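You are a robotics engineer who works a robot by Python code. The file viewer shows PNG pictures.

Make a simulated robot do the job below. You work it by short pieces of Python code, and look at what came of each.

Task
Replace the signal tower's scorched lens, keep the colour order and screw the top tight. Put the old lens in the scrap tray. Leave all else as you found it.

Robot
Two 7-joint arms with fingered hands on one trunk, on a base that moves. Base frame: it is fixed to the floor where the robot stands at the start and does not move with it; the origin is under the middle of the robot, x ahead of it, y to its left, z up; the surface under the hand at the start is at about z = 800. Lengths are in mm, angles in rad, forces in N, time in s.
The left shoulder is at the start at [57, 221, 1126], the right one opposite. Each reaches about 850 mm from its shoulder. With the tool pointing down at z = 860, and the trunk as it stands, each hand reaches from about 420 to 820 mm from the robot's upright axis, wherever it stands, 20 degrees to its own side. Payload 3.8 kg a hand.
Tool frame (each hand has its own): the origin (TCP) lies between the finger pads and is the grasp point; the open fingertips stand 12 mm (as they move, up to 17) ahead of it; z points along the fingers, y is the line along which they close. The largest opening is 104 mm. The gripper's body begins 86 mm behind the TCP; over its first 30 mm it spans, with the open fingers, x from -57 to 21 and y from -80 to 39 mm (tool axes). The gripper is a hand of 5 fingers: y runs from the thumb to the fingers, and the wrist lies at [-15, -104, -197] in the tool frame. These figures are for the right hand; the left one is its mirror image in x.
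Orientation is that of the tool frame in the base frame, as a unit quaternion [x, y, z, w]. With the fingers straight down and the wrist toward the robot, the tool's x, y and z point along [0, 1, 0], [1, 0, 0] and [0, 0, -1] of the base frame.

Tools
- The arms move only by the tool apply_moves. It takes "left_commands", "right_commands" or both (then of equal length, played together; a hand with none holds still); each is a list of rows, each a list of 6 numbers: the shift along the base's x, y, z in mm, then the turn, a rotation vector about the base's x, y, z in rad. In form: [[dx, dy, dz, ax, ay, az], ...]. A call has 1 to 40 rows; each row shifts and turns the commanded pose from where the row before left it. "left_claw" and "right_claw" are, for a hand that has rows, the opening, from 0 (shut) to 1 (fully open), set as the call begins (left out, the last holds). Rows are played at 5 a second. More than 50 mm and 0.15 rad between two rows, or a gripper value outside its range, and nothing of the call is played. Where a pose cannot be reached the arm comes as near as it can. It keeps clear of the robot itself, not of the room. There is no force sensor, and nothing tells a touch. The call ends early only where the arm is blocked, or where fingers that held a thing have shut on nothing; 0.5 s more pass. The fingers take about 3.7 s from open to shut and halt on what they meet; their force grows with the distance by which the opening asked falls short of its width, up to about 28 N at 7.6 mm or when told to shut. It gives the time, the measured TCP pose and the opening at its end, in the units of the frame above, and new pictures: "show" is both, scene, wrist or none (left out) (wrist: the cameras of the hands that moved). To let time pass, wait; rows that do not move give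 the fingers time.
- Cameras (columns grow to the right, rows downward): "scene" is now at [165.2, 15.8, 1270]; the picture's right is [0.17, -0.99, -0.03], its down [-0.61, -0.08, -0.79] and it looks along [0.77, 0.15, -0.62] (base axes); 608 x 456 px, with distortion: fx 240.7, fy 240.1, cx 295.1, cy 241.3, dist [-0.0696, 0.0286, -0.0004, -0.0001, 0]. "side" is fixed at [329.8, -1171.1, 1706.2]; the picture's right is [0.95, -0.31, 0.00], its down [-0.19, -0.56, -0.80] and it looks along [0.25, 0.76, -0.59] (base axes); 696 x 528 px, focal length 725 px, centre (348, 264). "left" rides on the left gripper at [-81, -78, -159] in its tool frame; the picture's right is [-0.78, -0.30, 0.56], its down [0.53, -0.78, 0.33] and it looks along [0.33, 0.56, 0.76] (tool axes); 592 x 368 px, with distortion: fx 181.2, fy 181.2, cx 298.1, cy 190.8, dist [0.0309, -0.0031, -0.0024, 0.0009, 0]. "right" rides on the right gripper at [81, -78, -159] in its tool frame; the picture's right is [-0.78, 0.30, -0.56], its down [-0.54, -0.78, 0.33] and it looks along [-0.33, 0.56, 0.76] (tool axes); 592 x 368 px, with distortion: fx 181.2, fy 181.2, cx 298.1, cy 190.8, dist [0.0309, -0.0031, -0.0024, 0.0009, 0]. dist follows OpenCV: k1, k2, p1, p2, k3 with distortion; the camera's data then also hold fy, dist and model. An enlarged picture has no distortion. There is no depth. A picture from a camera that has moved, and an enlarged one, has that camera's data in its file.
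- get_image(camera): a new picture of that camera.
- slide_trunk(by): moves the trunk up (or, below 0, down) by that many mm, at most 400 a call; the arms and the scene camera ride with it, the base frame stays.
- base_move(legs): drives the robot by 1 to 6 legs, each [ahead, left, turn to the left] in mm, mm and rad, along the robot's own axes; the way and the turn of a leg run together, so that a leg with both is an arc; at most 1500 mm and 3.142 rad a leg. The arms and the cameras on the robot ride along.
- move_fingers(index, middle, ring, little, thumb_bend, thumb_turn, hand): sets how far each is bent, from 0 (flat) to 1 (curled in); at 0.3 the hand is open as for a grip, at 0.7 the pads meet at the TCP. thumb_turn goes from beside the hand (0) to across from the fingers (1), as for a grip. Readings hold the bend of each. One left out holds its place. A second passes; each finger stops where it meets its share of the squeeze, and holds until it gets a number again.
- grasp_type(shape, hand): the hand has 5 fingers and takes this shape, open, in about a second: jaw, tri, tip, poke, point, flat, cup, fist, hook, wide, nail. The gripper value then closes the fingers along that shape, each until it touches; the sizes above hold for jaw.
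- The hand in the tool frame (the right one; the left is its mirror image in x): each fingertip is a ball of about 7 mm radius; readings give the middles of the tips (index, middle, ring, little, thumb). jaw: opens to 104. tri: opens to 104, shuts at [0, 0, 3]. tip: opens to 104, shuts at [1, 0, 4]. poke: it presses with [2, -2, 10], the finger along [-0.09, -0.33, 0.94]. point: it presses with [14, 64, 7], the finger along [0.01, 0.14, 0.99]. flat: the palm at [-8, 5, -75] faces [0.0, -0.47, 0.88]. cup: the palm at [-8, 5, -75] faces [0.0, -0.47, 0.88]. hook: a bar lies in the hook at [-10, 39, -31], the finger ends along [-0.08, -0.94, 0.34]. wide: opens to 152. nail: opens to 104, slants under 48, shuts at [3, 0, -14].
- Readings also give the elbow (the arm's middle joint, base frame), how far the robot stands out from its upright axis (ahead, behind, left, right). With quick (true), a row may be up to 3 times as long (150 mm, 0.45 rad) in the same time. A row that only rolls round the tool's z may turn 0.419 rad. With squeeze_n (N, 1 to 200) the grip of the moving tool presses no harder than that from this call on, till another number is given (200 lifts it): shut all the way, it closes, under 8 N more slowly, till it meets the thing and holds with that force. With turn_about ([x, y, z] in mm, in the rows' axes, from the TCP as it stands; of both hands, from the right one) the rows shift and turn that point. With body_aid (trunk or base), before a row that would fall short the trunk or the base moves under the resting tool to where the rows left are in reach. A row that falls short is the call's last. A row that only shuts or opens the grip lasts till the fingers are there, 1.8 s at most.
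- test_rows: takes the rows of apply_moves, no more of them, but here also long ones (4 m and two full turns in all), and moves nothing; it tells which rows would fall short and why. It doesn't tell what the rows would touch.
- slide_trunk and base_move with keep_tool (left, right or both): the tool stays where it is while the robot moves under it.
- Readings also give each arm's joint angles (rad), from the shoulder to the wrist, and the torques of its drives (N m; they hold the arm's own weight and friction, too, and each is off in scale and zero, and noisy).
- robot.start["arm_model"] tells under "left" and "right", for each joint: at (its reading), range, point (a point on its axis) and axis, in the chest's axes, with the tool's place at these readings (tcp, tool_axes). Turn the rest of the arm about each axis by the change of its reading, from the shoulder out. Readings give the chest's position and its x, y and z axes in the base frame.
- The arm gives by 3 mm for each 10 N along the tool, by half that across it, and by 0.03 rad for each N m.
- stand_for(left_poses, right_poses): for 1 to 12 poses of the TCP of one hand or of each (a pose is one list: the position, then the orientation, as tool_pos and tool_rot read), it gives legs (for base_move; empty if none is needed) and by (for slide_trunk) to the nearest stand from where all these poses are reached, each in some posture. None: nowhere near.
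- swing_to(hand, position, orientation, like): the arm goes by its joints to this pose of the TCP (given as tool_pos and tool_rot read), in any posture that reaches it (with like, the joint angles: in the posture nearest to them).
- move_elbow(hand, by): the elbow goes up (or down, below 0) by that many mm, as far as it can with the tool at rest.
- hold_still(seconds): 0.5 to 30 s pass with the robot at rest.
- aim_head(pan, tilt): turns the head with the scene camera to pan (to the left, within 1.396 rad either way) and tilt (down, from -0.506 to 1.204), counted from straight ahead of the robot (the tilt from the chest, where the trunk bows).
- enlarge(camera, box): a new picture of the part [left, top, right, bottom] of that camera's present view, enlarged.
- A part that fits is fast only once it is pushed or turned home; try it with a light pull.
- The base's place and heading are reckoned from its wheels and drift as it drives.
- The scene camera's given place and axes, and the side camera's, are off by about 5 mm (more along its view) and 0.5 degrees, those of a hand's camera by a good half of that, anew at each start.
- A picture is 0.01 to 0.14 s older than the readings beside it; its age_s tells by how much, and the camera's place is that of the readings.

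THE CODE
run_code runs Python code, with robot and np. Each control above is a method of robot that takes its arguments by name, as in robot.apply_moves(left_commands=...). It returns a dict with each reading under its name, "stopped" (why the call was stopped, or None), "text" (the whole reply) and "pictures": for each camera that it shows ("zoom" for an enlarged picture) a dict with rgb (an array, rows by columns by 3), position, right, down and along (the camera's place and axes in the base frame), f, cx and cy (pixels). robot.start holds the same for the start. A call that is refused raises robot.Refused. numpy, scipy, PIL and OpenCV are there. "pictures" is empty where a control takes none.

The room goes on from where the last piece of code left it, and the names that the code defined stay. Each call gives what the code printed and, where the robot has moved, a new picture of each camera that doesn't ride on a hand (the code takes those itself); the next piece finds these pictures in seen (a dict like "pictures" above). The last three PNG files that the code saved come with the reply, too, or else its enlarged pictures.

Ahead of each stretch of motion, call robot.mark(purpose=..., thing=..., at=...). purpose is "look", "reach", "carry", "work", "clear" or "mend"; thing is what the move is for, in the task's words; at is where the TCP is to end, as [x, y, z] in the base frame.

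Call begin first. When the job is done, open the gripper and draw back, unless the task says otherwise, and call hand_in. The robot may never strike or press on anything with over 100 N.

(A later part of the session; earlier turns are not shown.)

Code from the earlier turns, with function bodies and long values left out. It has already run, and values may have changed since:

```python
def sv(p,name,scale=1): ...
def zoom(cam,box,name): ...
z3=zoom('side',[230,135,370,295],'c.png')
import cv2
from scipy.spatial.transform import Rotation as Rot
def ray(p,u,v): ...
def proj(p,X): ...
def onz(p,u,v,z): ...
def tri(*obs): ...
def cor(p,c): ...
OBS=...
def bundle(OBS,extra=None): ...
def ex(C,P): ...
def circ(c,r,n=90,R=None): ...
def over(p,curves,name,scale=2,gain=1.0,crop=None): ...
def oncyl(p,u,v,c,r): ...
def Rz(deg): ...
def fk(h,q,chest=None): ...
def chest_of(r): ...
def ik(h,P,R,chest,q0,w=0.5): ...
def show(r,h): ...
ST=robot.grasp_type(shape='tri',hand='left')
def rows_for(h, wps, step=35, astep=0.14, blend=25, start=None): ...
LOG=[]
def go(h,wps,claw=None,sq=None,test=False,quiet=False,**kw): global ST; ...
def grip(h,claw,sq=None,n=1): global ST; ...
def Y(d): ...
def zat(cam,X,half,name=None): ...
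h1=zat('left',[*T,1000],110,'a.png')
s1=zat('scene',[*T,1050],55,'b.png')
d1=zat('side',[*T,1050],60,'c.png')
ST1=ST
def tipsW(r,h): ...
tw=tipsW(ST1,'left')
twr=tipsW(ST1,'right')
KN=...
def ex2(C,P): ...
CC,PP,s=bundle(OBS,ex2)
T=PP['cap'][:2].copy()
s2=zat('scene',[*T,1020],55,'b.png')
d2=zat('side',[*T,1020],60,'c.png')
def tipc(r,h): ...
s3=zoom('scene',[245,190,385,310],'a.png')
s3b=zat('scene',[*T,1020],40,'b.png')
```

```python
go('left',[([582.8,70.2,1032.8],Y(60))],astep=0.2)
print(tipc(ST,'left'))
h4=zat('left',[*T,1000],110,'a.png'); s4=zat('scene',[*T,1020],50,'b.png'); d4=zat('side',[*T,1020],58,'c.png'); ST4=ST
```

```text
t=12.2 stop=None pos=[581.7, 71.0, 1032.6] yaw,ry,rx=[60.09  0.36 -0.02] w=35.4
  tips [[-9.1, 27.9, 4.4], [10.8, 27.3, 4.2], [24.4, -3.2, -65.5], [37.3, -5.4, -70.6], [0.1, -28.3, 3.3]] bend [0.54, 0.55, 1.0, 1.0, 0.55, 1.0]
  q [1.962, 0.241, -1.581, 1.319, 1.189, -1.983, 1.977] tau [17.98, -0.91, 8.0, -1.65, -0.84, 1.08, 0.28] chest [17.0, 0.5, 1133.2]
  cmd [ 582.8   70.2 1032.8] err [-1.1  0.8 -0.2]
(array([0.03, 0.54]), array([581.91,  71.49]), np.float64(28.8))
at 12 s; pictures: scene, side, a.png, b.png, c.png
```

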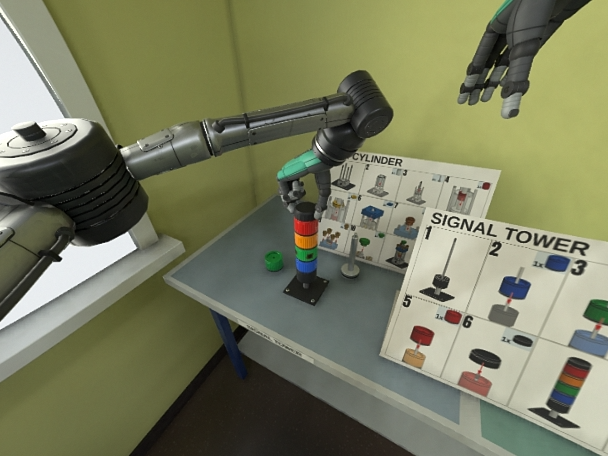

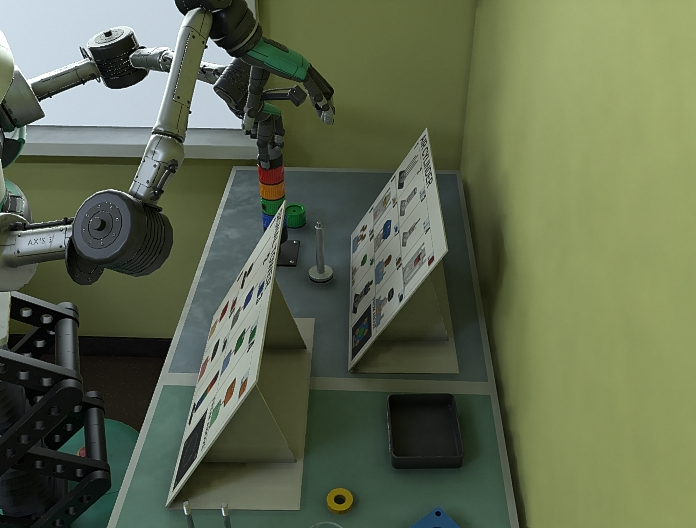

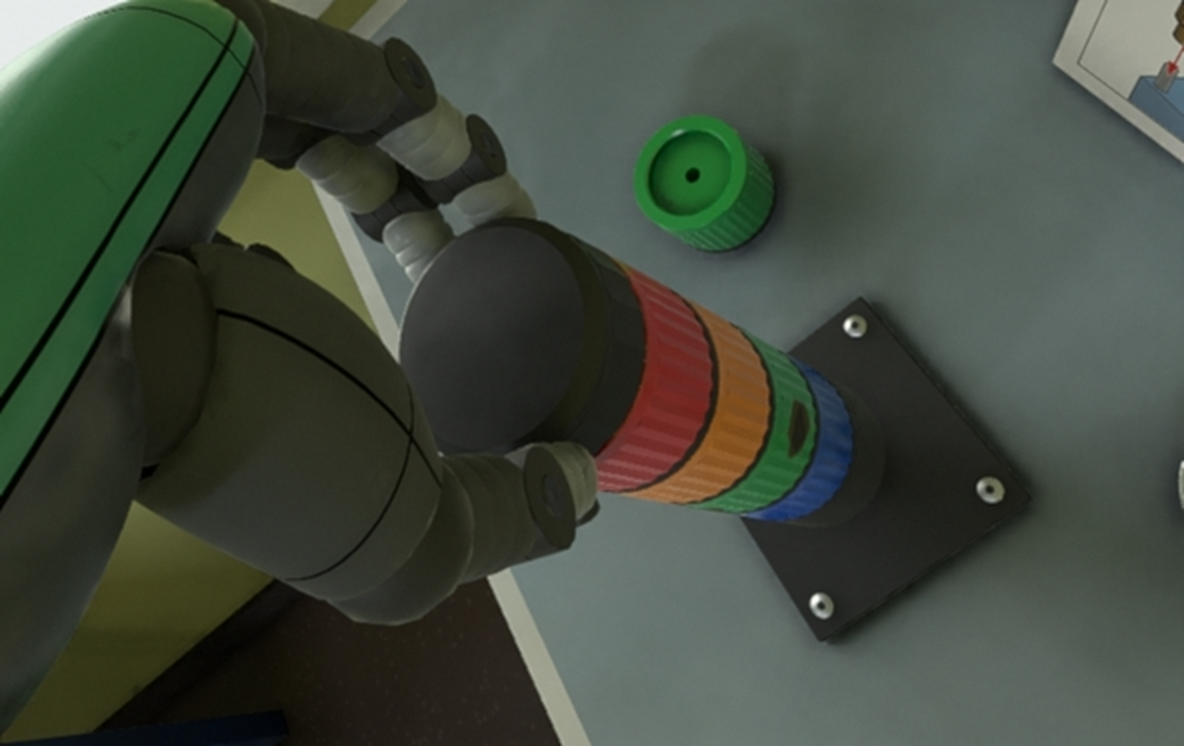

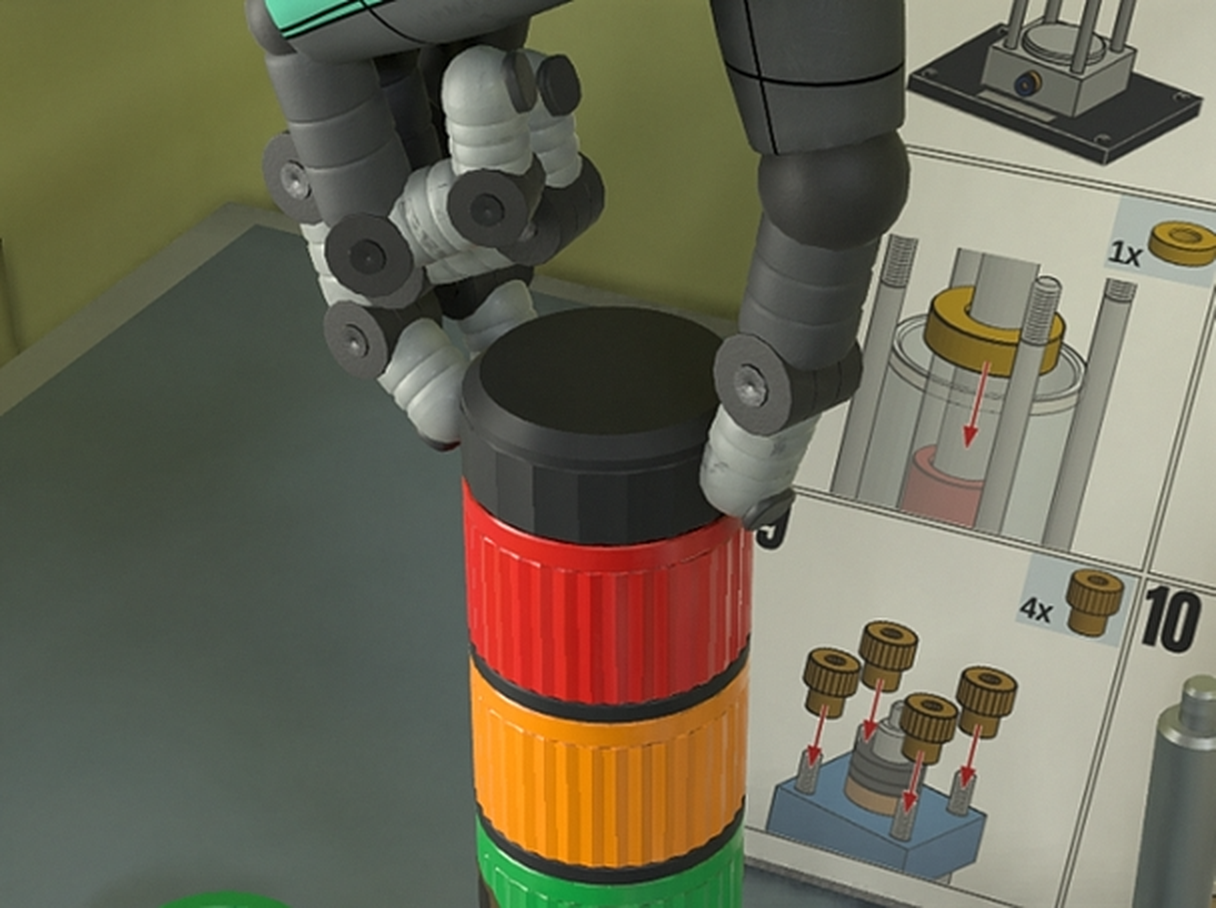

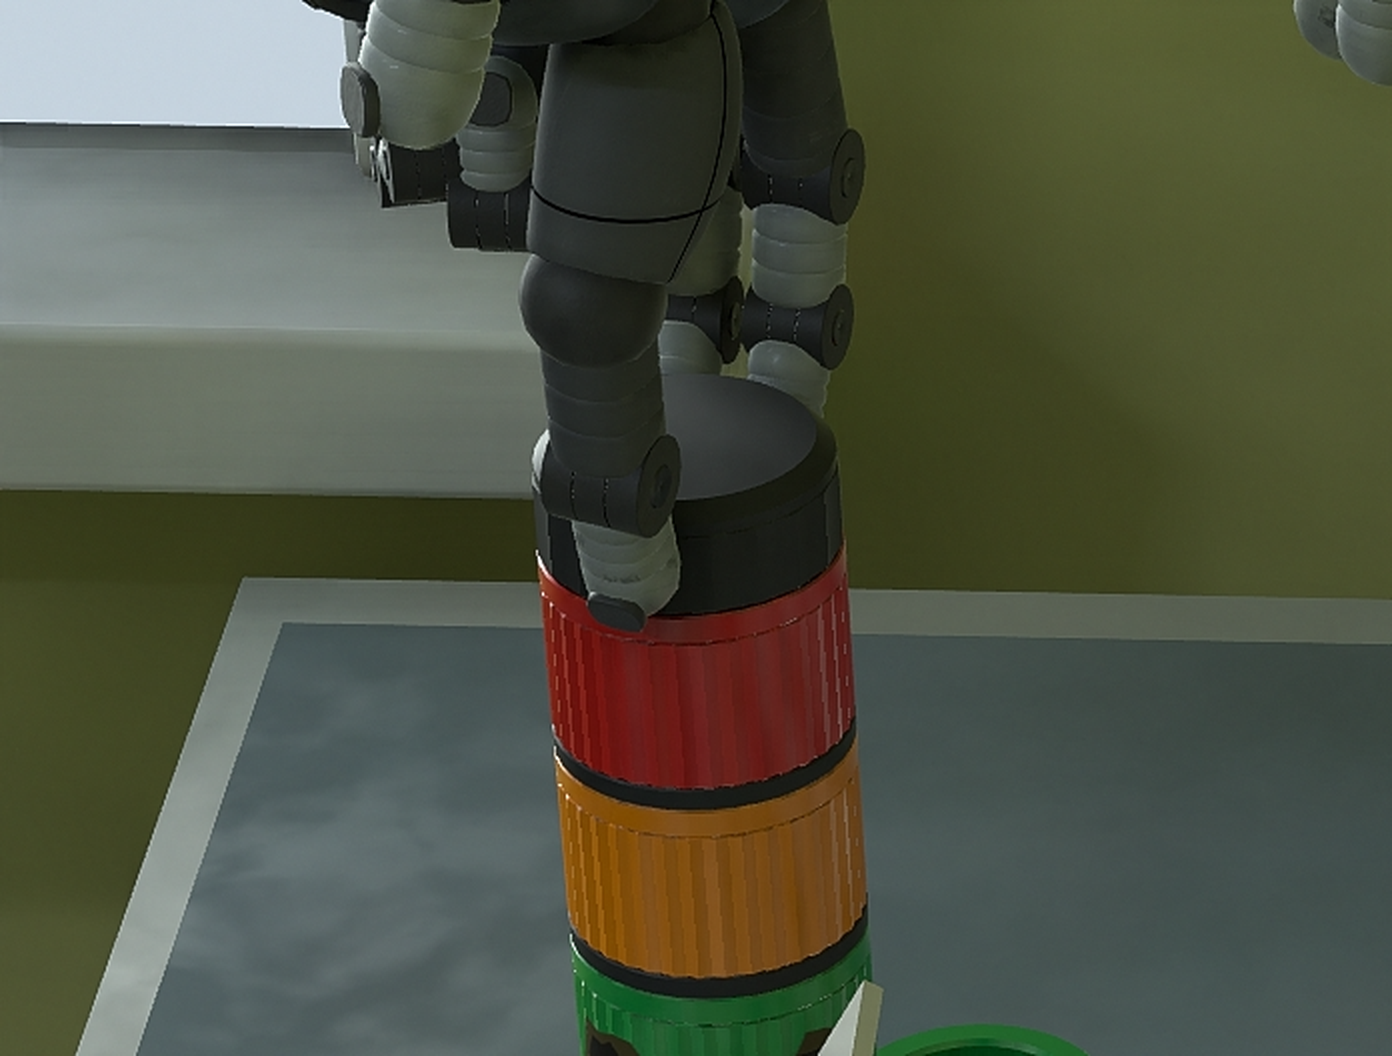

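```python
def rect(p,cam,zr=(940,1080),w=40,res=0.1,c=None):
    q=cor(p,CC[cam]); c=T if c is None else c
    d=np.r_[c-q['position'][:2],0]; d/=np.linalg.norm(d); e=np.array([d[1],-d[0],0])
    a=np.arange(-w,w,res)+res/2; z=np.arange(zr[1],zr[0],-res)-res/2; A,Z=np.meshgrid(a,z)
    X=np.r_[c,0]+A[...,None]*e+Z[...,None]*np.array([0,0,1.])-q['position']
    u=q['f']*(X@q['right'])/(X@q['along'])+q['cx']-.5; v=q['f']*(X@q['down'])/(X@q['along'])+q['cy']-.5
    return cv2.remap(p['rgb'],u.astype(np.float32),v.astype(np.float32),cv2.INTER_CUBIC),a,z
def prof(p,cam,ar,zr):
    im,a,z=rect(p,cam,zr); m=(a>ar[0])&(a<ar[1]); g=im[:,m].astype(float).mean(1)
    dg=np.linalg.norm(np.gradient(cv2.GaussianBlur(g,(1,0),sigmaX=0.01,sigmaY=2),axis=0),axis=1)
    from scipy.signal import find_peaks
    pk,_=find_peaks(dg,height=1.5); return [(round(float(z[i]),1),round(float(dg[i]),1)) for i in pk]
for p in (z3,d1,d2,d4): print(prof(p,'side',(19,20),(1000,1060)))
for p in (s1,s2,s3b,s4): print(prof(p,'scene',(-1,1),(960,1060)))
```

```text
[(1041.7, 2.7), (1033.1, 5.7), (1010.1, 3.3), (1009.5, 3.2), (1005.5, 1.7), (1004.5, 6.2), (1003.6, 2.4)]
[(1041.7, 3.4), (1033.5, 5.3), (1032.8, 5.4), (1010.8, 3.2), (1010.2, 6.6), (1005.9, 2.9), (1005.3, 6.2), (1004.7, 5.3), (1001.9, 2.5)]
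[(1053.6, 2.6), (1045.1, 6.8), (1044.5, 1.9), (1041.0, 3.7), (1032.9, 3.7), (1010.2, 6.1), (1005.3, 3.4), (1004.6, 5.7), (1003.7, 1.5), (1003.0, 2.9)]
[(1059.5, 5.7), (1058.9, 6.4), (1058.4, 3.9), (1053.1, 1.6), (1052.2, 10.9), (1043.8, 1.7), (1042.3, 3.4), (1033.6, 3.7), (1011.3, 4.1), (1010.4, 7.6), (1009.6, 3.9), (1005.5, 2.8), (1004.8, 5.7)]
[(1054.1, 1.9), (1052.0, 4.0), (1049.7, 1.5), (1048.8, 11.1), (1048.0, 1.5), (1024.3, 3.6), (1019.2, 4.3), (1017.1, 4.8), (1016.5, 4.9), (1002.8, 5.9), (1002.2, 24.0), (1001.4, 10.1), (1000.6, 1.6), (997.2, 2.2), (996.2, 4.1), (968.2, 10.5), (964.9, 3.9), (963.9, 24.3), (963.1, 8.7)]
[(1053.4, 2.2), (1052.0, 2.9), (1049.7, 1.6), (1048.9, 12.9), (1024.4, 4.5), (1019.3, 3.6), (1017.3, 3.0), (1016.5, 2.6), (1002.5, 15.3), (1001.6, 8.3), (996.9, 4.6), (996.1, 2.5), (968.4, 11.0), (964.9, 3.7), (963.9, 21.4), (963.2, 6.3)]
[(1054.4, 2.3), (1051.8, 2.5), (1049.6, 1.8), (1048.9, 14.0), (1024.5, 4.6), (1019.3, 4.4), (1017.3, 3.1), (1016.6, 3.5), (1002.2, 21.6), (1001.5, 11.9), (997.2, 3.2), (996.5, 3.5), (968.5, 12.2), (964.7, 4.6), (964.0, 29.6), (963.4, 8.1)]
[(1053.7, 1.7), (1051.9, 2.8), (1049.2, 10.9), (1024.7, 3.9), (1019.8, 3.3), (1017.6, 3.6), (1016.9, 3.3), (1002.9, 7.2), (1002.2, 21.9), (1001.4, 10.9), (996.9, 5.8), (996.1, 2.1), (968.3, 12.2), (964.8, 4.0), (963.9, 22.2), (963.1, 6.5)]
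at 12 s; pictures: none, as the robot has not moved
```

```python
def caph():
    d=zat('side',[*T,1020],58); s=zat('scene',[*T,1020],50)
    print(' side',prof(d,'side',(19,20),(1008,1050))); print(' scene',prof(s,'scene',(-1,1),(1000,1056))); return d,s
def unstroke(z0,rise=1.7):
    robot.apply_moves(left_commands=[[0]*6],left_claw=0.62)
    go('left',[([582.8,70.4,z0],Y(-118))],astep=0.3,quiet=True)
    robot.apply_moves(left_commands=[[0]*6],left_claw=0.25,squeeze_n=16)
    go('left',[([582.8,70.4,z0+rise],Y(60))],astep=0.24); print(tipc(ST,'left'))
unstroke(1032.3)
d5,s5=caph(); sv(s5,'a.png',2)
```

```text
t=22.0 stop=None pos=[582.1, 71.9, 1032.7] yaw,ry,rx=[59.73 -0.28  0.16] w=39.0
  tips [[-9.5, 26.4, 4.2], [9.3, 26.7, 3.4], [25.3, -4.8, -65.3], [36.9, -4.5, -69.7], [1.0, -30.3, 2.9]] bend [0.54, 0.55, 1.0, 1.0, 0.57, 1.0]
  q [2.129, 0.232, -1.806, 1.335, 1.4, -1.841, 2.023] tau [18.83, 0.65, 7.91, -3.93, -1.31, 0.58, 0.27] chest [17.5, -0.6, 1132.7]
  cmd [ 582.8   70.4 1034. ] err [-0.7  1.5 -1.3]
(array([ 0.34, -1.1 ]), array([581.27,  71.13]), np.float64(29.2))
 side [(1044.4, 2.2), (1042.2, 3.1), (1033.8, 3.1), (1011.8, 2.4), (1011.3, 7.9), (1010.4, 7.2), (1009.5, 4.1)]
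 scene [(1055.3, 1.6), (1053.9, 1.6), (1052.0, 2.0), (1049.7, 11.6), (1048.9, 1.6), (1025.4, 3.7), (1020.3, 2.8), (1018.1, 5.1), (1017.4, 4.2), (1003.2, 7.8), (1002.3, 25.9), (1001.5, 11.5), (1000.8, 1.7)]
at 22 s; pictures: scene, side, a.png
```

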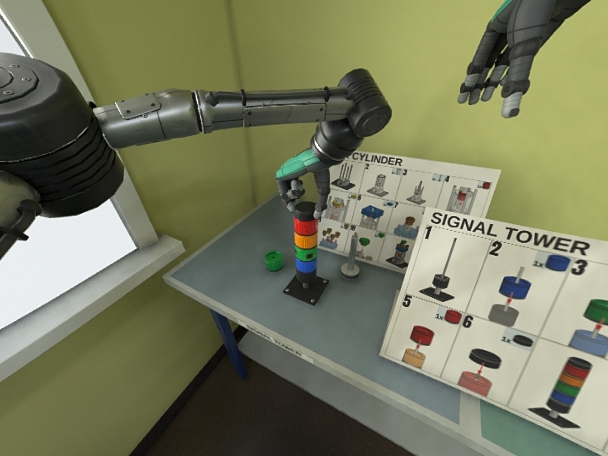

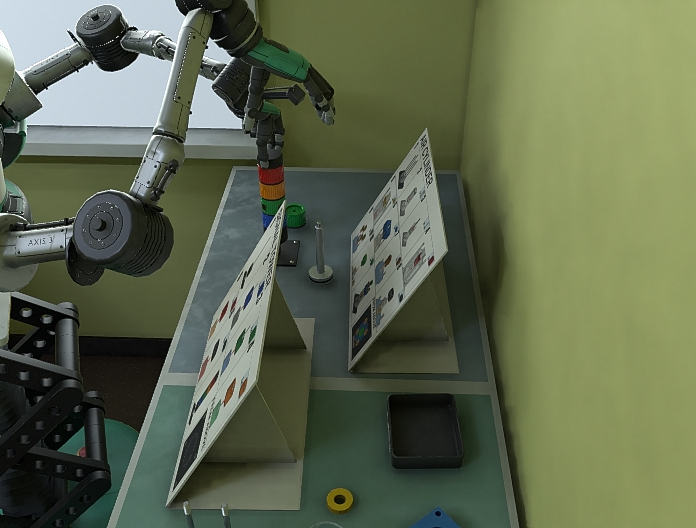

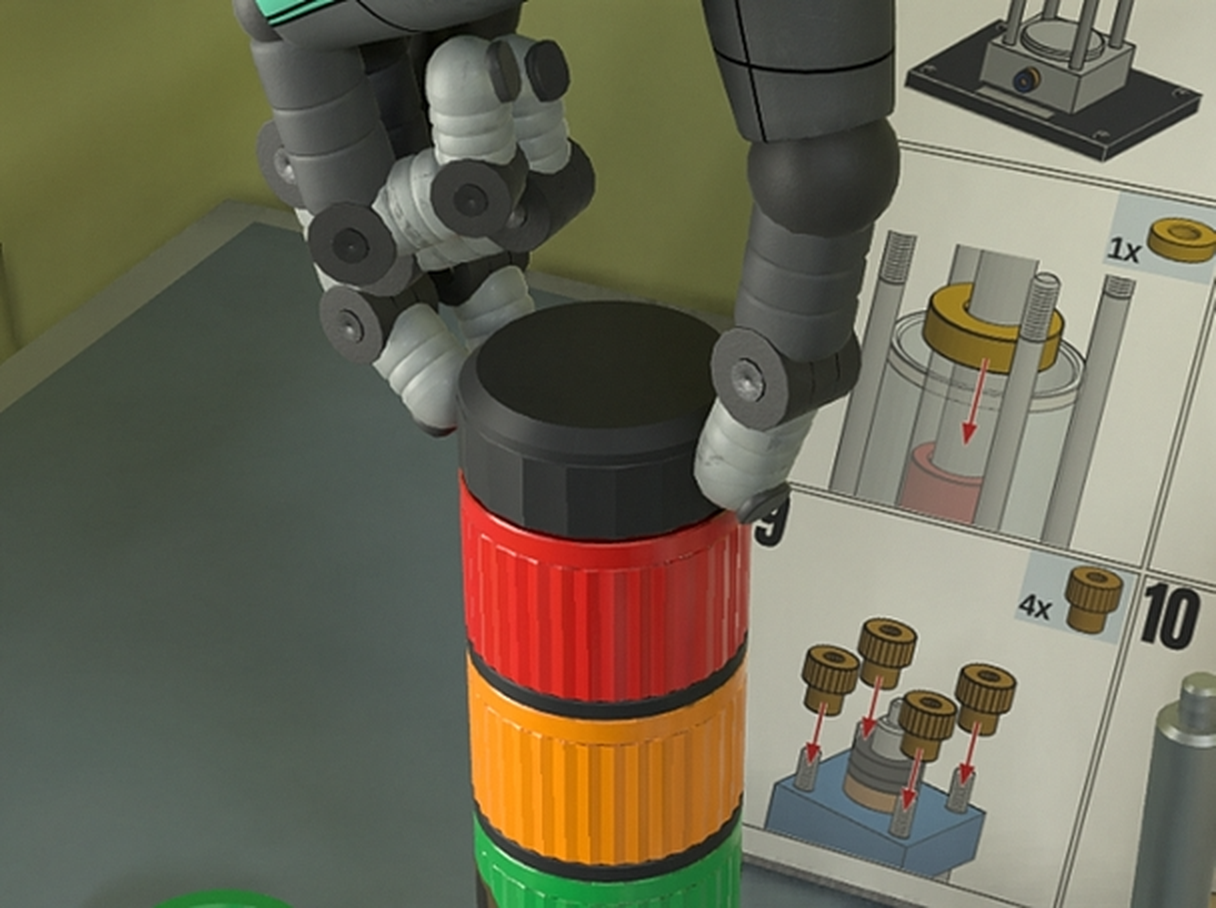

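```python
unstroke(1032.8,2.0)
d5,s5=caph(); sv(s5,'a.png',2)
```

```text
t=31.0 stop=None pos=[582.2, 70.8, 1033.4] yaw,ry,rx=[60.2  -0.03  0.11] w=39.6
  tips [[-8.5, 27.9, 3.7], [9.2, 27.8, 3.5], [25.2, -3.8, -64.9], [36.9, -5.9, -70.3], [-0.7, -29.4, 3.0]] bend [0.55, 0.55, 1.0, 1.0, 0.55, 1.0]
  q [2.155, 0.216, -1.845, 1.319, 1.44, -1.822, 2.025] tau [19.44, 1.1, 7.8, -4.61, -1.59, 0.4, 0.22] chest [17.2, -0.1, 1133.1]
  cmd [ 582.8   70.4 1034.8] err [-0.6  0.4 -1.4]
(array([ 0.19, -0.1 ]), array([581.99,  70.82]), np.float64(29.3))
 side [(1042.8, 3.3), (1034.9, 3.0), (1034.2, 3.4), (1026.2, 1.6), (1025.4, 1.5), (1011.9, 5.8), (1010.5, 7.1), (1009.5, 4.0)]
 scene [(1050.2, 11.8), (1025.9, 3.4), (1020.8, 3.6), (1018.6, 5.3), (1017.9, 5.1), (1003.7, 5.6), (1002.3, 24.4), (1001.6, 11.0)]
at 31 s; pictures: scene, side, a.png
```

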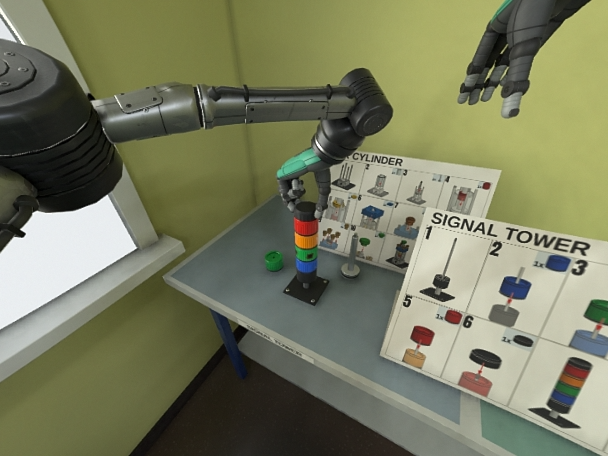

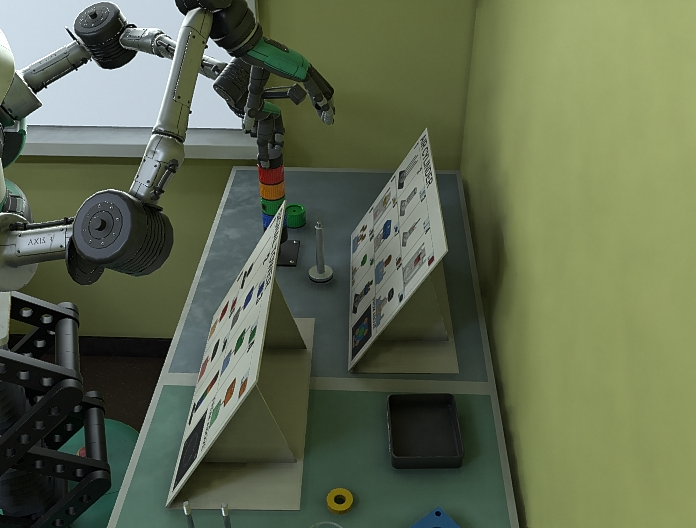

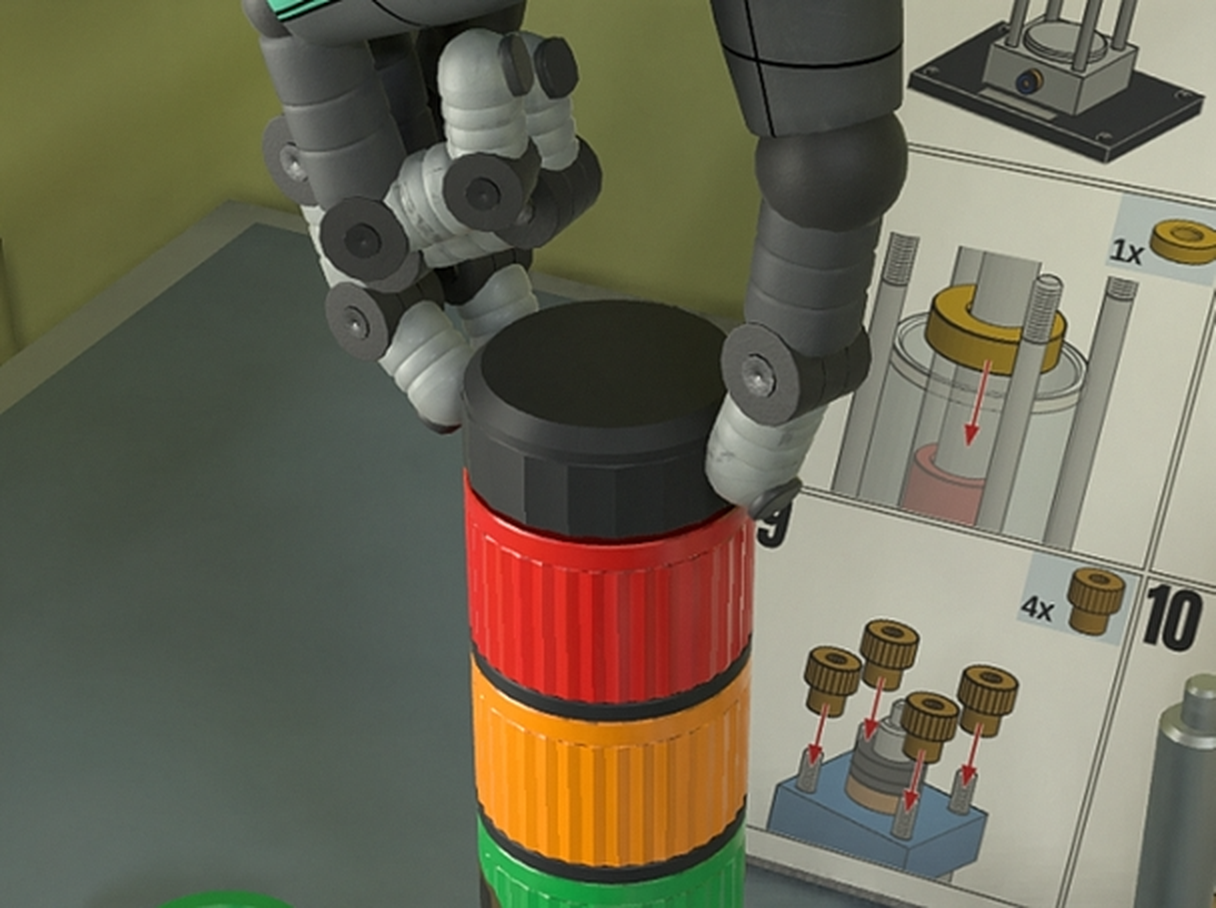

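```python
unstroke(1033.3,2.2)
d5,s5=caph(); sv(s5,'a.png',2)
```

```text
t=41.3 stop=None pos=[581.1, 71.7, 1034.8] yaw,ry,rx=[59.98  0.25 -0.05] w=39.1
  tips [[-8.4, 27.5, 4.1], [9.3, 26.0, 3.8], [25.1, -3.5, -64.3], [36.9, -6.3, -69.9], [1.1, -30.2, 3.5]] bend [0.54, 0.55, 1.0, 1.0, 0.58, 1.0]
  q [2.175, 0.215, -1.862, 1.323, 1.464, -1.812, 2.023] tau [19.07, 0.53, 8.11, -4.38, -1.47, 0.96, 0.28] chest [17.8, 0.7, 1131.9]
  cmd [ 582.8   70.4 1035.5] err [-1.7  1.3 -0.7]
(array([-1.91, -1.06]), array([582.2 ,  69.82]), np.float64(29.3))
 side [(1043.3, 3.2), (1035.0, 3.5), (1012.3, 5.7), (1010.5, 7.1), (1009.5, 3.7)]
 scene [(1051.7, 1.9), (1050.7, 9.1), (1026.4, 3.6), (1021.3, 3.7), (1019.2, 4.7), (1018.5, 4.7), (1004.2, 5.4), (1002.3, 20.9), (1001.5, 9.5)]
at 41 s; pictures: scene, side, a.png
```

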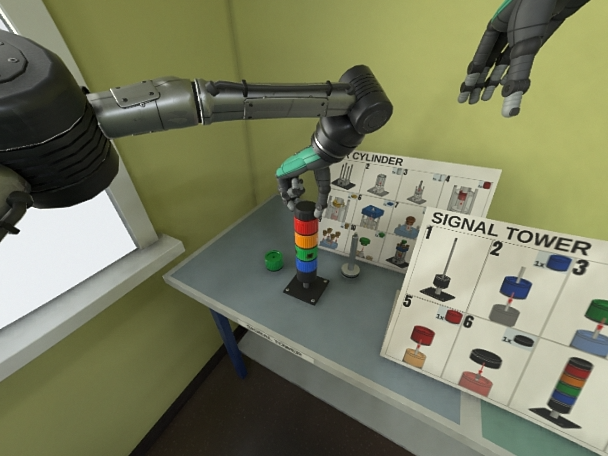

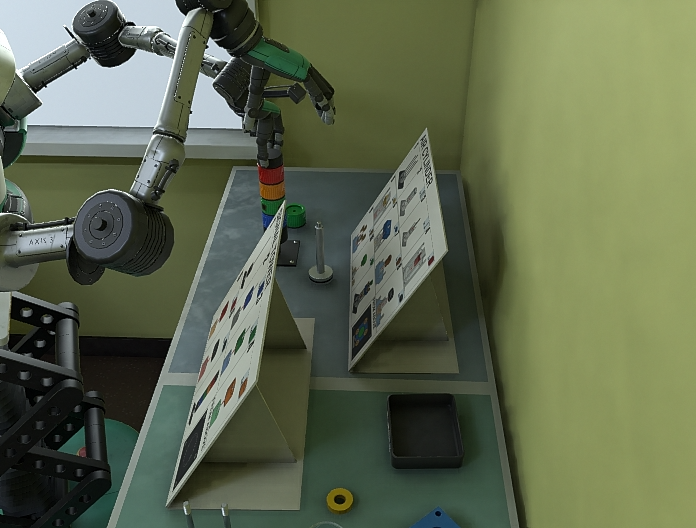

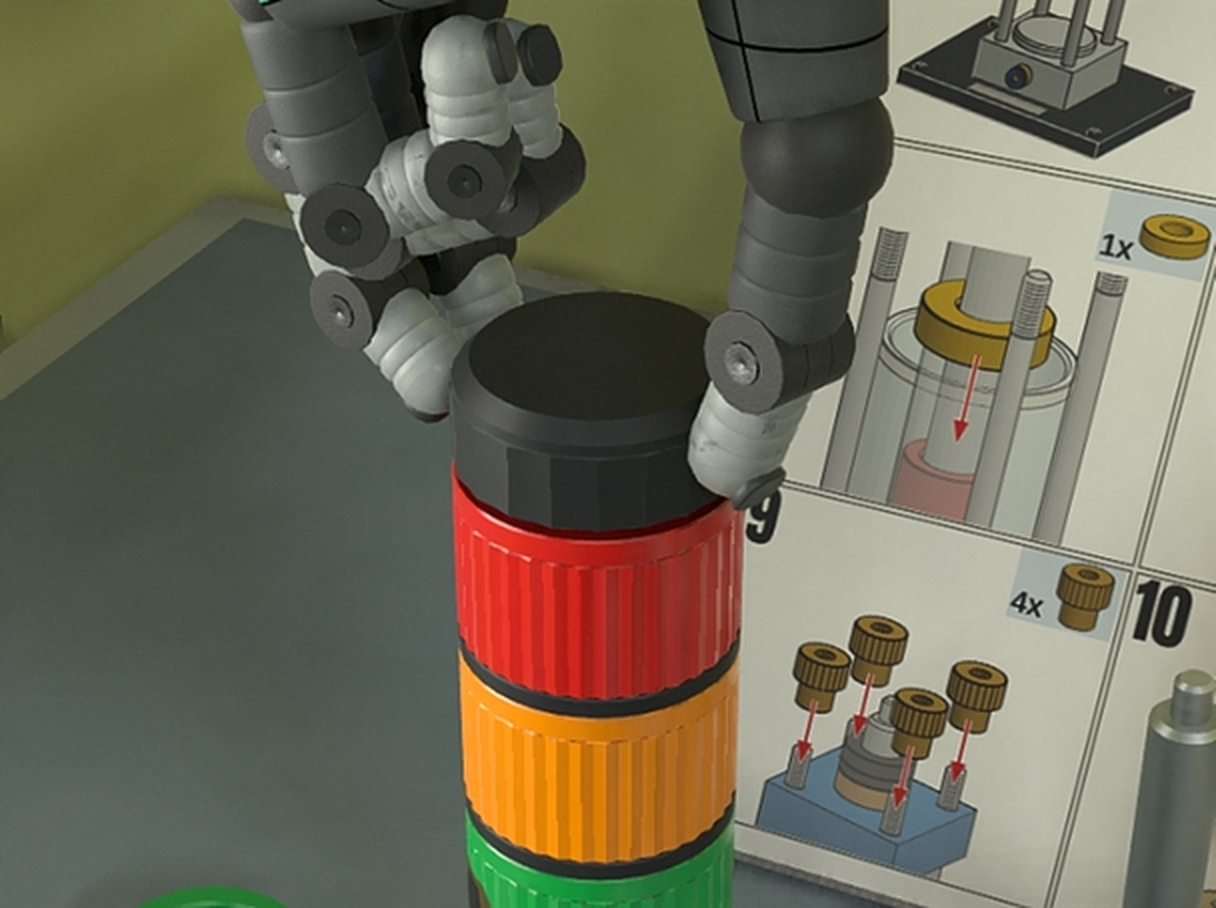

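```python
unstroke(1033.7,2.4)
d5,s5=caph(); sv(s5,'a.png',2)
```

```text
t=51.5 stop=None pos=[580.4, 71.9, 1035.6] yaw,ry,rx=[59.87  0.17 -0.19] w=39.9
  tips [[-9.6, 28.7, 4.3], [8.5, 27.5, 3.8], [25.5, -3.4, -65.8], [36.7, -4.7, -69.4], [1.3, -29.6, 3.3]] bend [0.54, 0.55, 1.0, 1.0, 0.56, 1.0]
  q [2.196, 0.209, -1.89, 1.326, 1.489, -1.792, 2.026] tau [20.51, 0.65, 9.04, -4.68, -1.63, 0.85, 0.3] chest [16.9, 1.0, 1132.7]
  cmd [ 582.8   70.4 1036.1] err [-2.4  1.5 -0.5]
(array([-2.42, -0.13]), array([582.42,  70.56]), np.float64(29.7))
 side [(1043.8, 3.5), (1035.5, 3.5), (1012.8, 4.0), (1010.5, 7.9), (1009.5, 2.6)]
 scene [(1052.1, 1.7), (1051.1, 9.5), (1026.9, 3.9), (1021.8, 3.6), (1019.7, 3.5), (1018.9, 3.4), (1004.7, 5.2), (1002.2, 19.7), (1001.4, 9.9)]
at 51 s; pictures: scene, side, a.png
```

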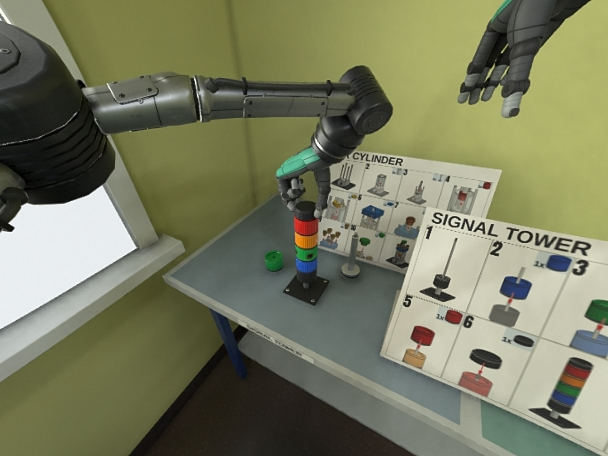

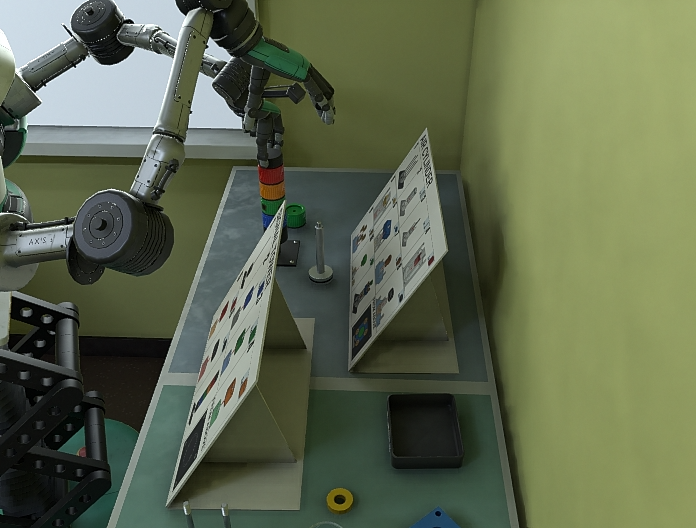

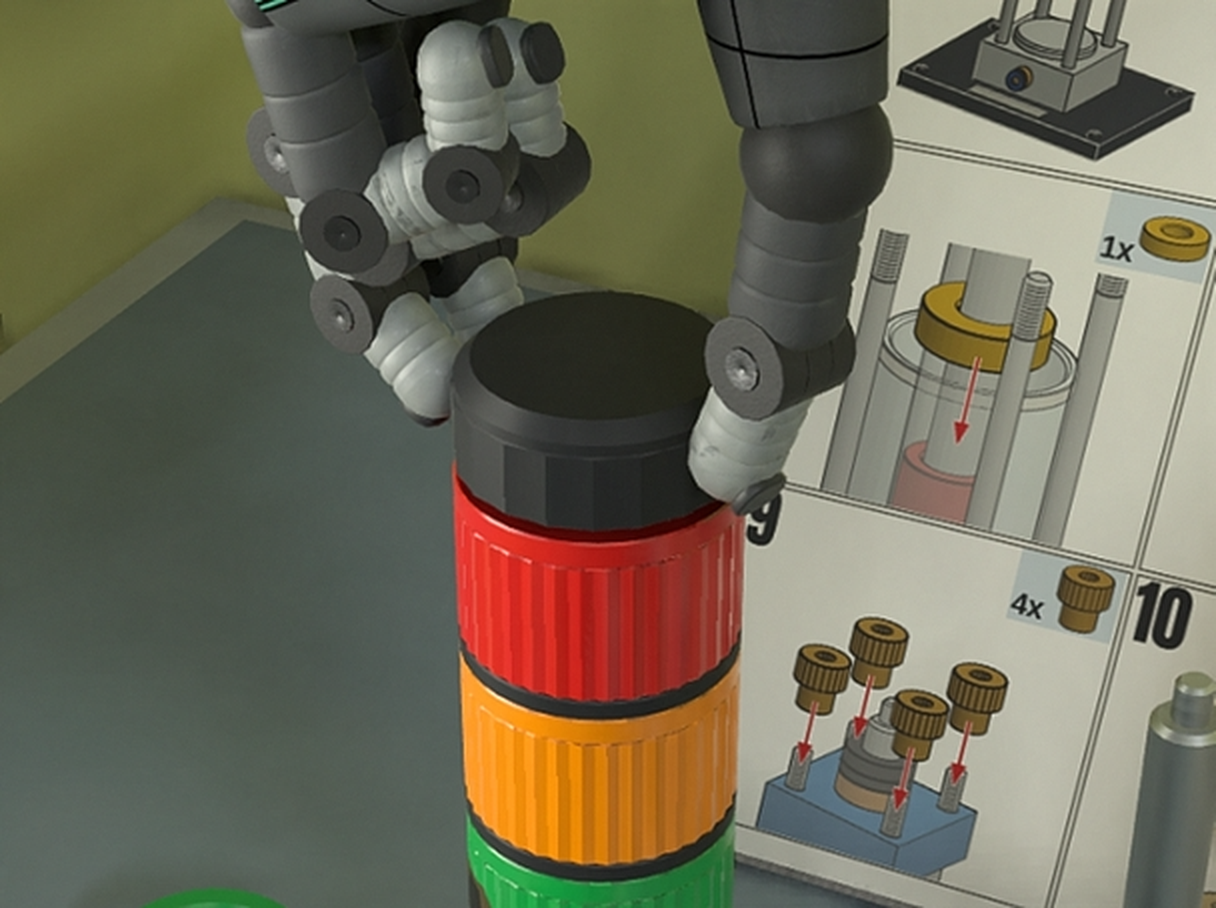

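```python
unstroke(1034.0,2.8)
d5,s5=caph(); sv(s5,'a.png',2)
```

```text
t=60.5 stop=None pos=[582.2, 72.2, 1036.9] yaw,ry,rx=[59.73 -0.25  0.05] w=39.6
  tips [[-9.6, 27.4, 3.8], [9.3, 27.0, 4.1], [24.4, -4.9, -64.8], [37.7, -6.5, -69.5], [0.6, -30.2, 3.0]] bend [0.55, 0.55, 1.0, 1.0, 0.56, 1.0]
  q [2.213, 0.201, -1.916, 1.323, 1.504, -1.773, 2.026] tau [19.13, 1.23, 7.92, -5.02, -1.45, 0.33, 0.27] chest [18.0, 0.1, 1132.0]
  cmd [ 582.8   70.4 1036.8] err [-0.6  1.8  0.1]
(array([-0.74, -0.73]), array([582.49,  71.2 ]), np.float64(29.5))
 side [(1046.3, 2.7), (1044.4, 2.4), (1035.9, 3.7), (1026.9, 1.8), (1013.5, 3.9), (1010.5, 8.1), (1009.5, 2.2)]
 scene [(1052.3, 2.5), (1051.6, 13.6), (1027.5, 4.3), (1022.4, 3.0), (1020.4, 2.4), (1019.6, 2.8), (1005.4, 5.7), (1002.3, 22.8), (1001.5, 10.1)]
at 61 s; pictures: scene, side, a.png
```

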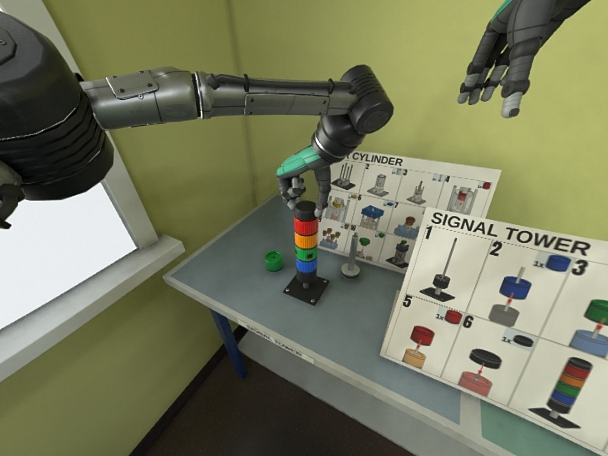

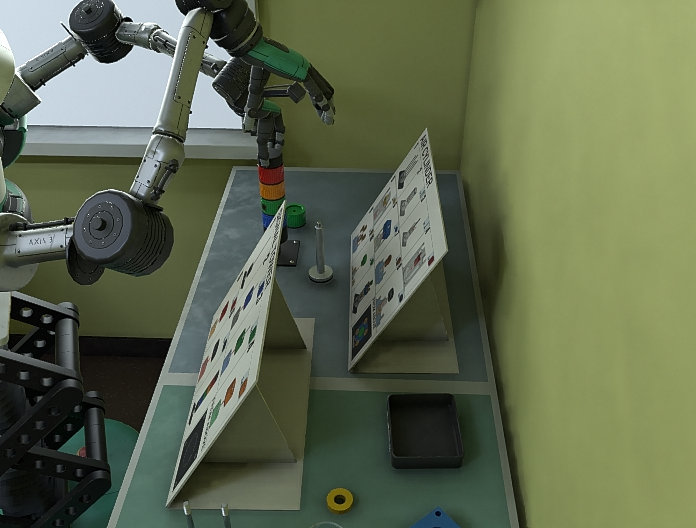

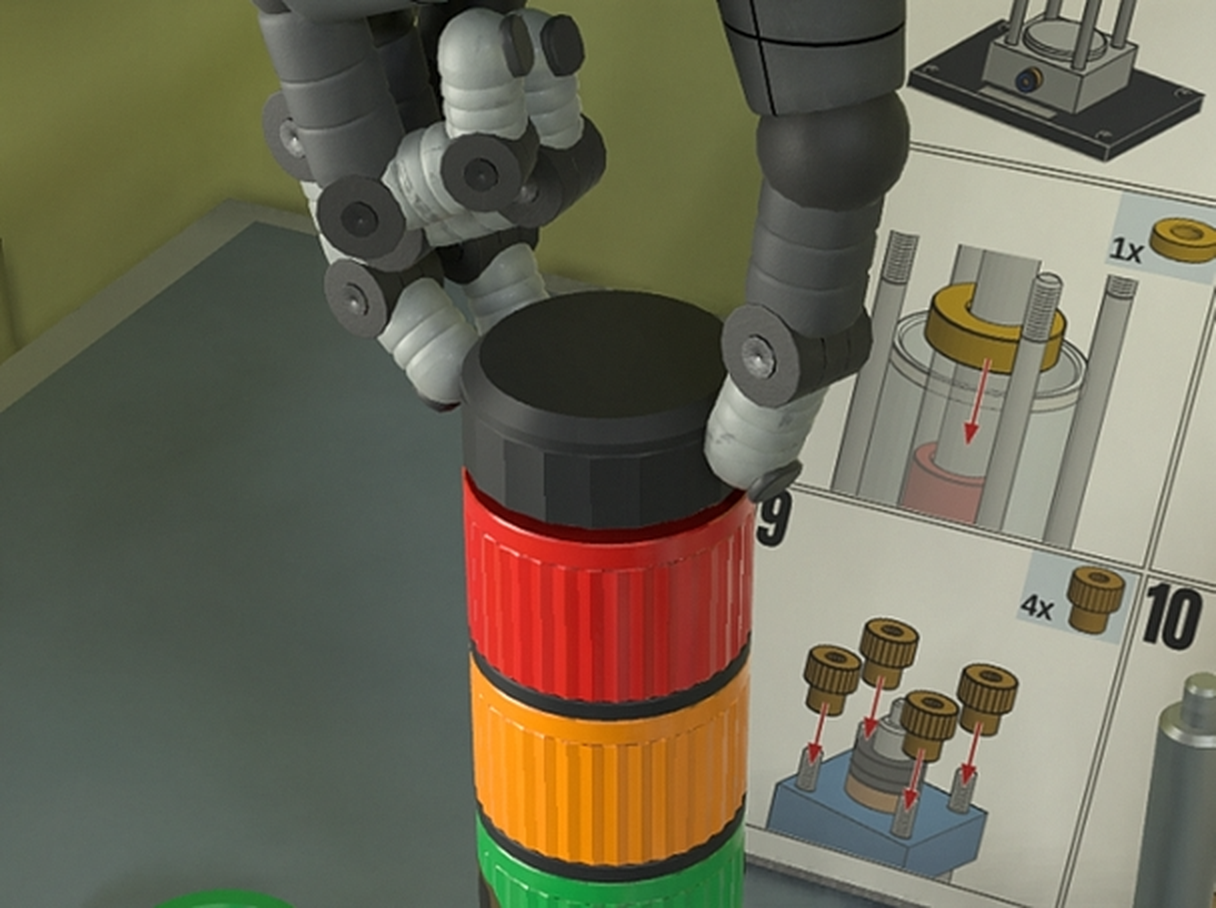

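```python
for h,c,r in LOG[-8:]: print(c[0],r['left_tool_pos'],r['left_grip_width'])
unstroke(1034.4,2.8)
d5,s5=caph(); sv(s5,'a.png',2)
```

```text
[ 582.8   70.4 1032.8] [582.0, 68.5, 1034.7] 64.5
[ 582.8   70.4 1034.8] [582.2, 70.8, 1033.4] 39.6
[ 582.8   70.4 1033.3] [583.6, 69.9, 1035.9] 64.6
[ 582.8   70.4 1035.5] [581.1, 71.7, 1034.8] 39.1
[ 582.8   70.4 1033.7] [583.6, 69.6, 1034.7] 65.3
[ 582.8   70.4 1036.1] [580.4, 71.9, 1035.6] 39.9
[ 582.8   70.4 1034. ] [581.8, 68.9, 1037.1] 64.8
[ 582.8   70.4 1036.8] [582.2, 72.2, 1036.9] 39.6
t=69.5 stop=None pos=[582.4, 71.4, 1038.3] yaw,ry,rx=[59.87 -0.25  0.05] w=38.5
  tips [[-9.0, 25.5, 4.1], [8.6, 26.0, 4.0], [24.8, -3.7, -66.5], [37.2, -5.1, -70.1], [1.3, -31.4, 3.2]] bend [0.55, 0.55, 1.0, 1.0, 0.57, 1.0]
  q [2.241, 0.194, -1.948, 1.323, 1.538, -1.756, 2.028] tau [19.76, 1.86, 7.71, -5.53, -1.64, 0.16, 0.23] chest [18.7, 0.1, 1132.1]
  cmd [ 582.8   70.4 1037.2] err [-0.4  1.   1.1]
(array([ 0.59, -2.15]), array([580.83,  69.84]), np.float64(29.3))
 side [(1046.4, 3.1), (1045.0, 2.8), (1036.3, 3.9), (1014.2, 4.1), (1010.5, 7.8), (1009.5, 2.2)]
 scene [(1052.8, 1.6), (1052.2, 15.1), (1051.4, 2.3), (1028.1, 3.6), (1023.0, 3.5), (1021.1, 3.7), (1020.4, 3.4), (1006.1, 5.1), (1003.4, 1.9), (1002.6, 19.7), (1001.7, 10.0)]
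at 70 s; pictures: scene, side, a.png
```

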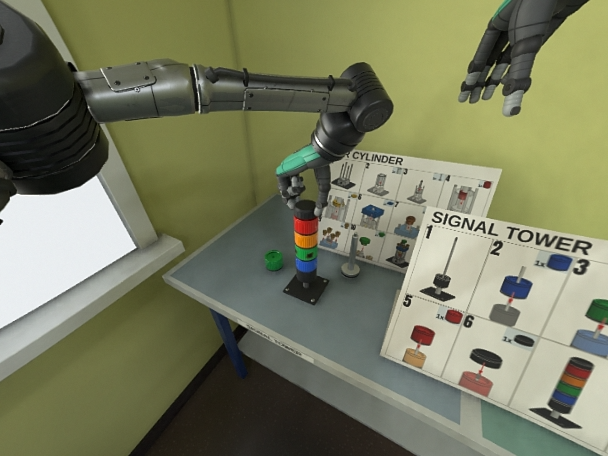

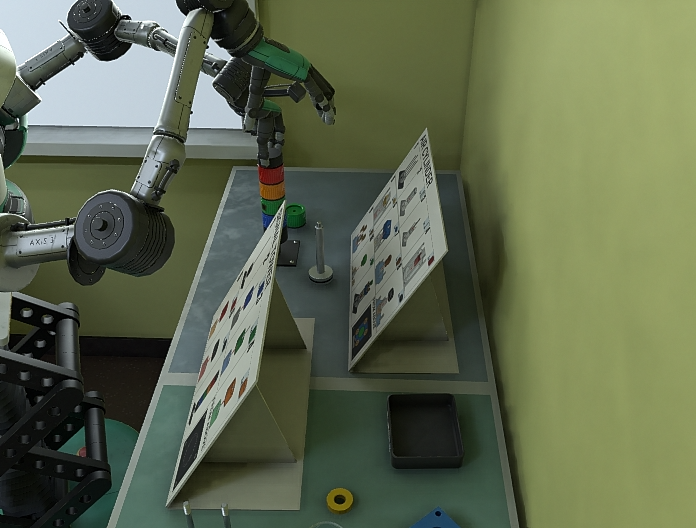

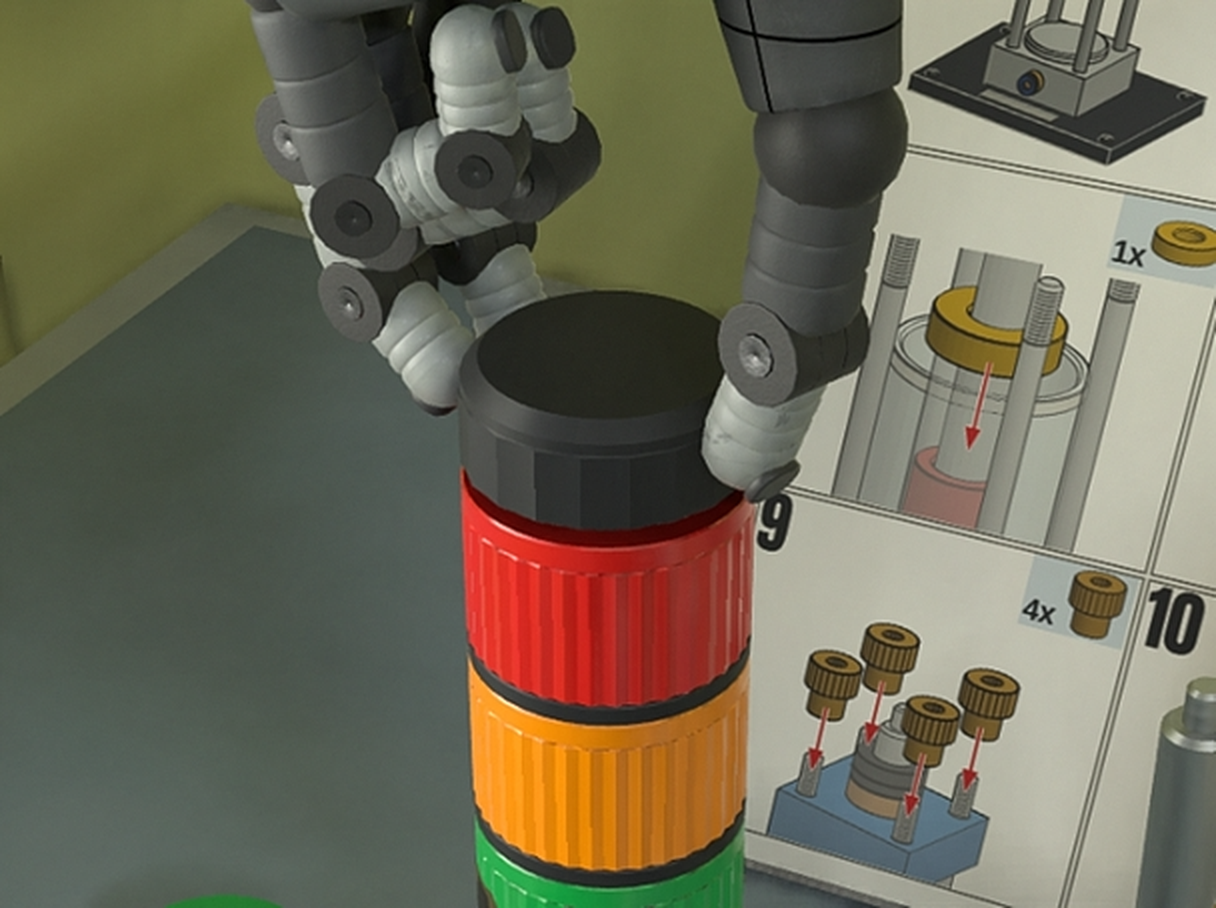

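```python
print(LOG[-2][1][0],LOG[-2][2]['left_tool_pos'])
go('left',[([582.8,70.4,1040.2],None)])
d5,s5=caph(); sv(s5,'a.png',2)
```

```text
[ 582.8   70.4 1034.4] [582.2, 70.6, 1038.8]
t=70.0 stop=None pos=[582.3, 71.3, 1038.7] yaw,ry,rx=[59.98  0.05  0.25] w=38.6
  tips [[-9.0, 25.5, 4.1], [8.9, 27.1, 3.9], [24.8, -3.7, -66.5], [37.2, -5.1, -70.1], [1.3, -31.4, 3.2]] bend [0.55, 0.55, 1.0, 1.0, 0.57, 1.0]
  q [2.239, 0.19, -1.946, 1.314, 1.539, -1.761, 2.021] tau [22.89, 1.54, 9.08, -6.02, -2.06, 0.25, 0.3] chest [18.6, 0.8, 1132.9]
  cmd [ 582.8   70.4 1040.2] err [-0.5  0.9 -1.5]
 side [(1046.4, 2.7), (1045.1, 2.7), (1036.4, 3.8), (1014.1, 4.2), (1010.5, 7.7), (1009.5, 2.3)]
 scene [(1053.4, 1.5), (1052.8, 2.0), (1052.1, 15.4), (1051.4, 2.5), (1028.1, 3.6), (1023.0, 3.5), (1021.0, 3.4), (1020.4, 3.2), (1006.0, 5.4), (1003.3, 2.1), (1002.5, 21.0), (1001.7, 9.8)]
at 70 s; pictures: scene, side, a.png
```

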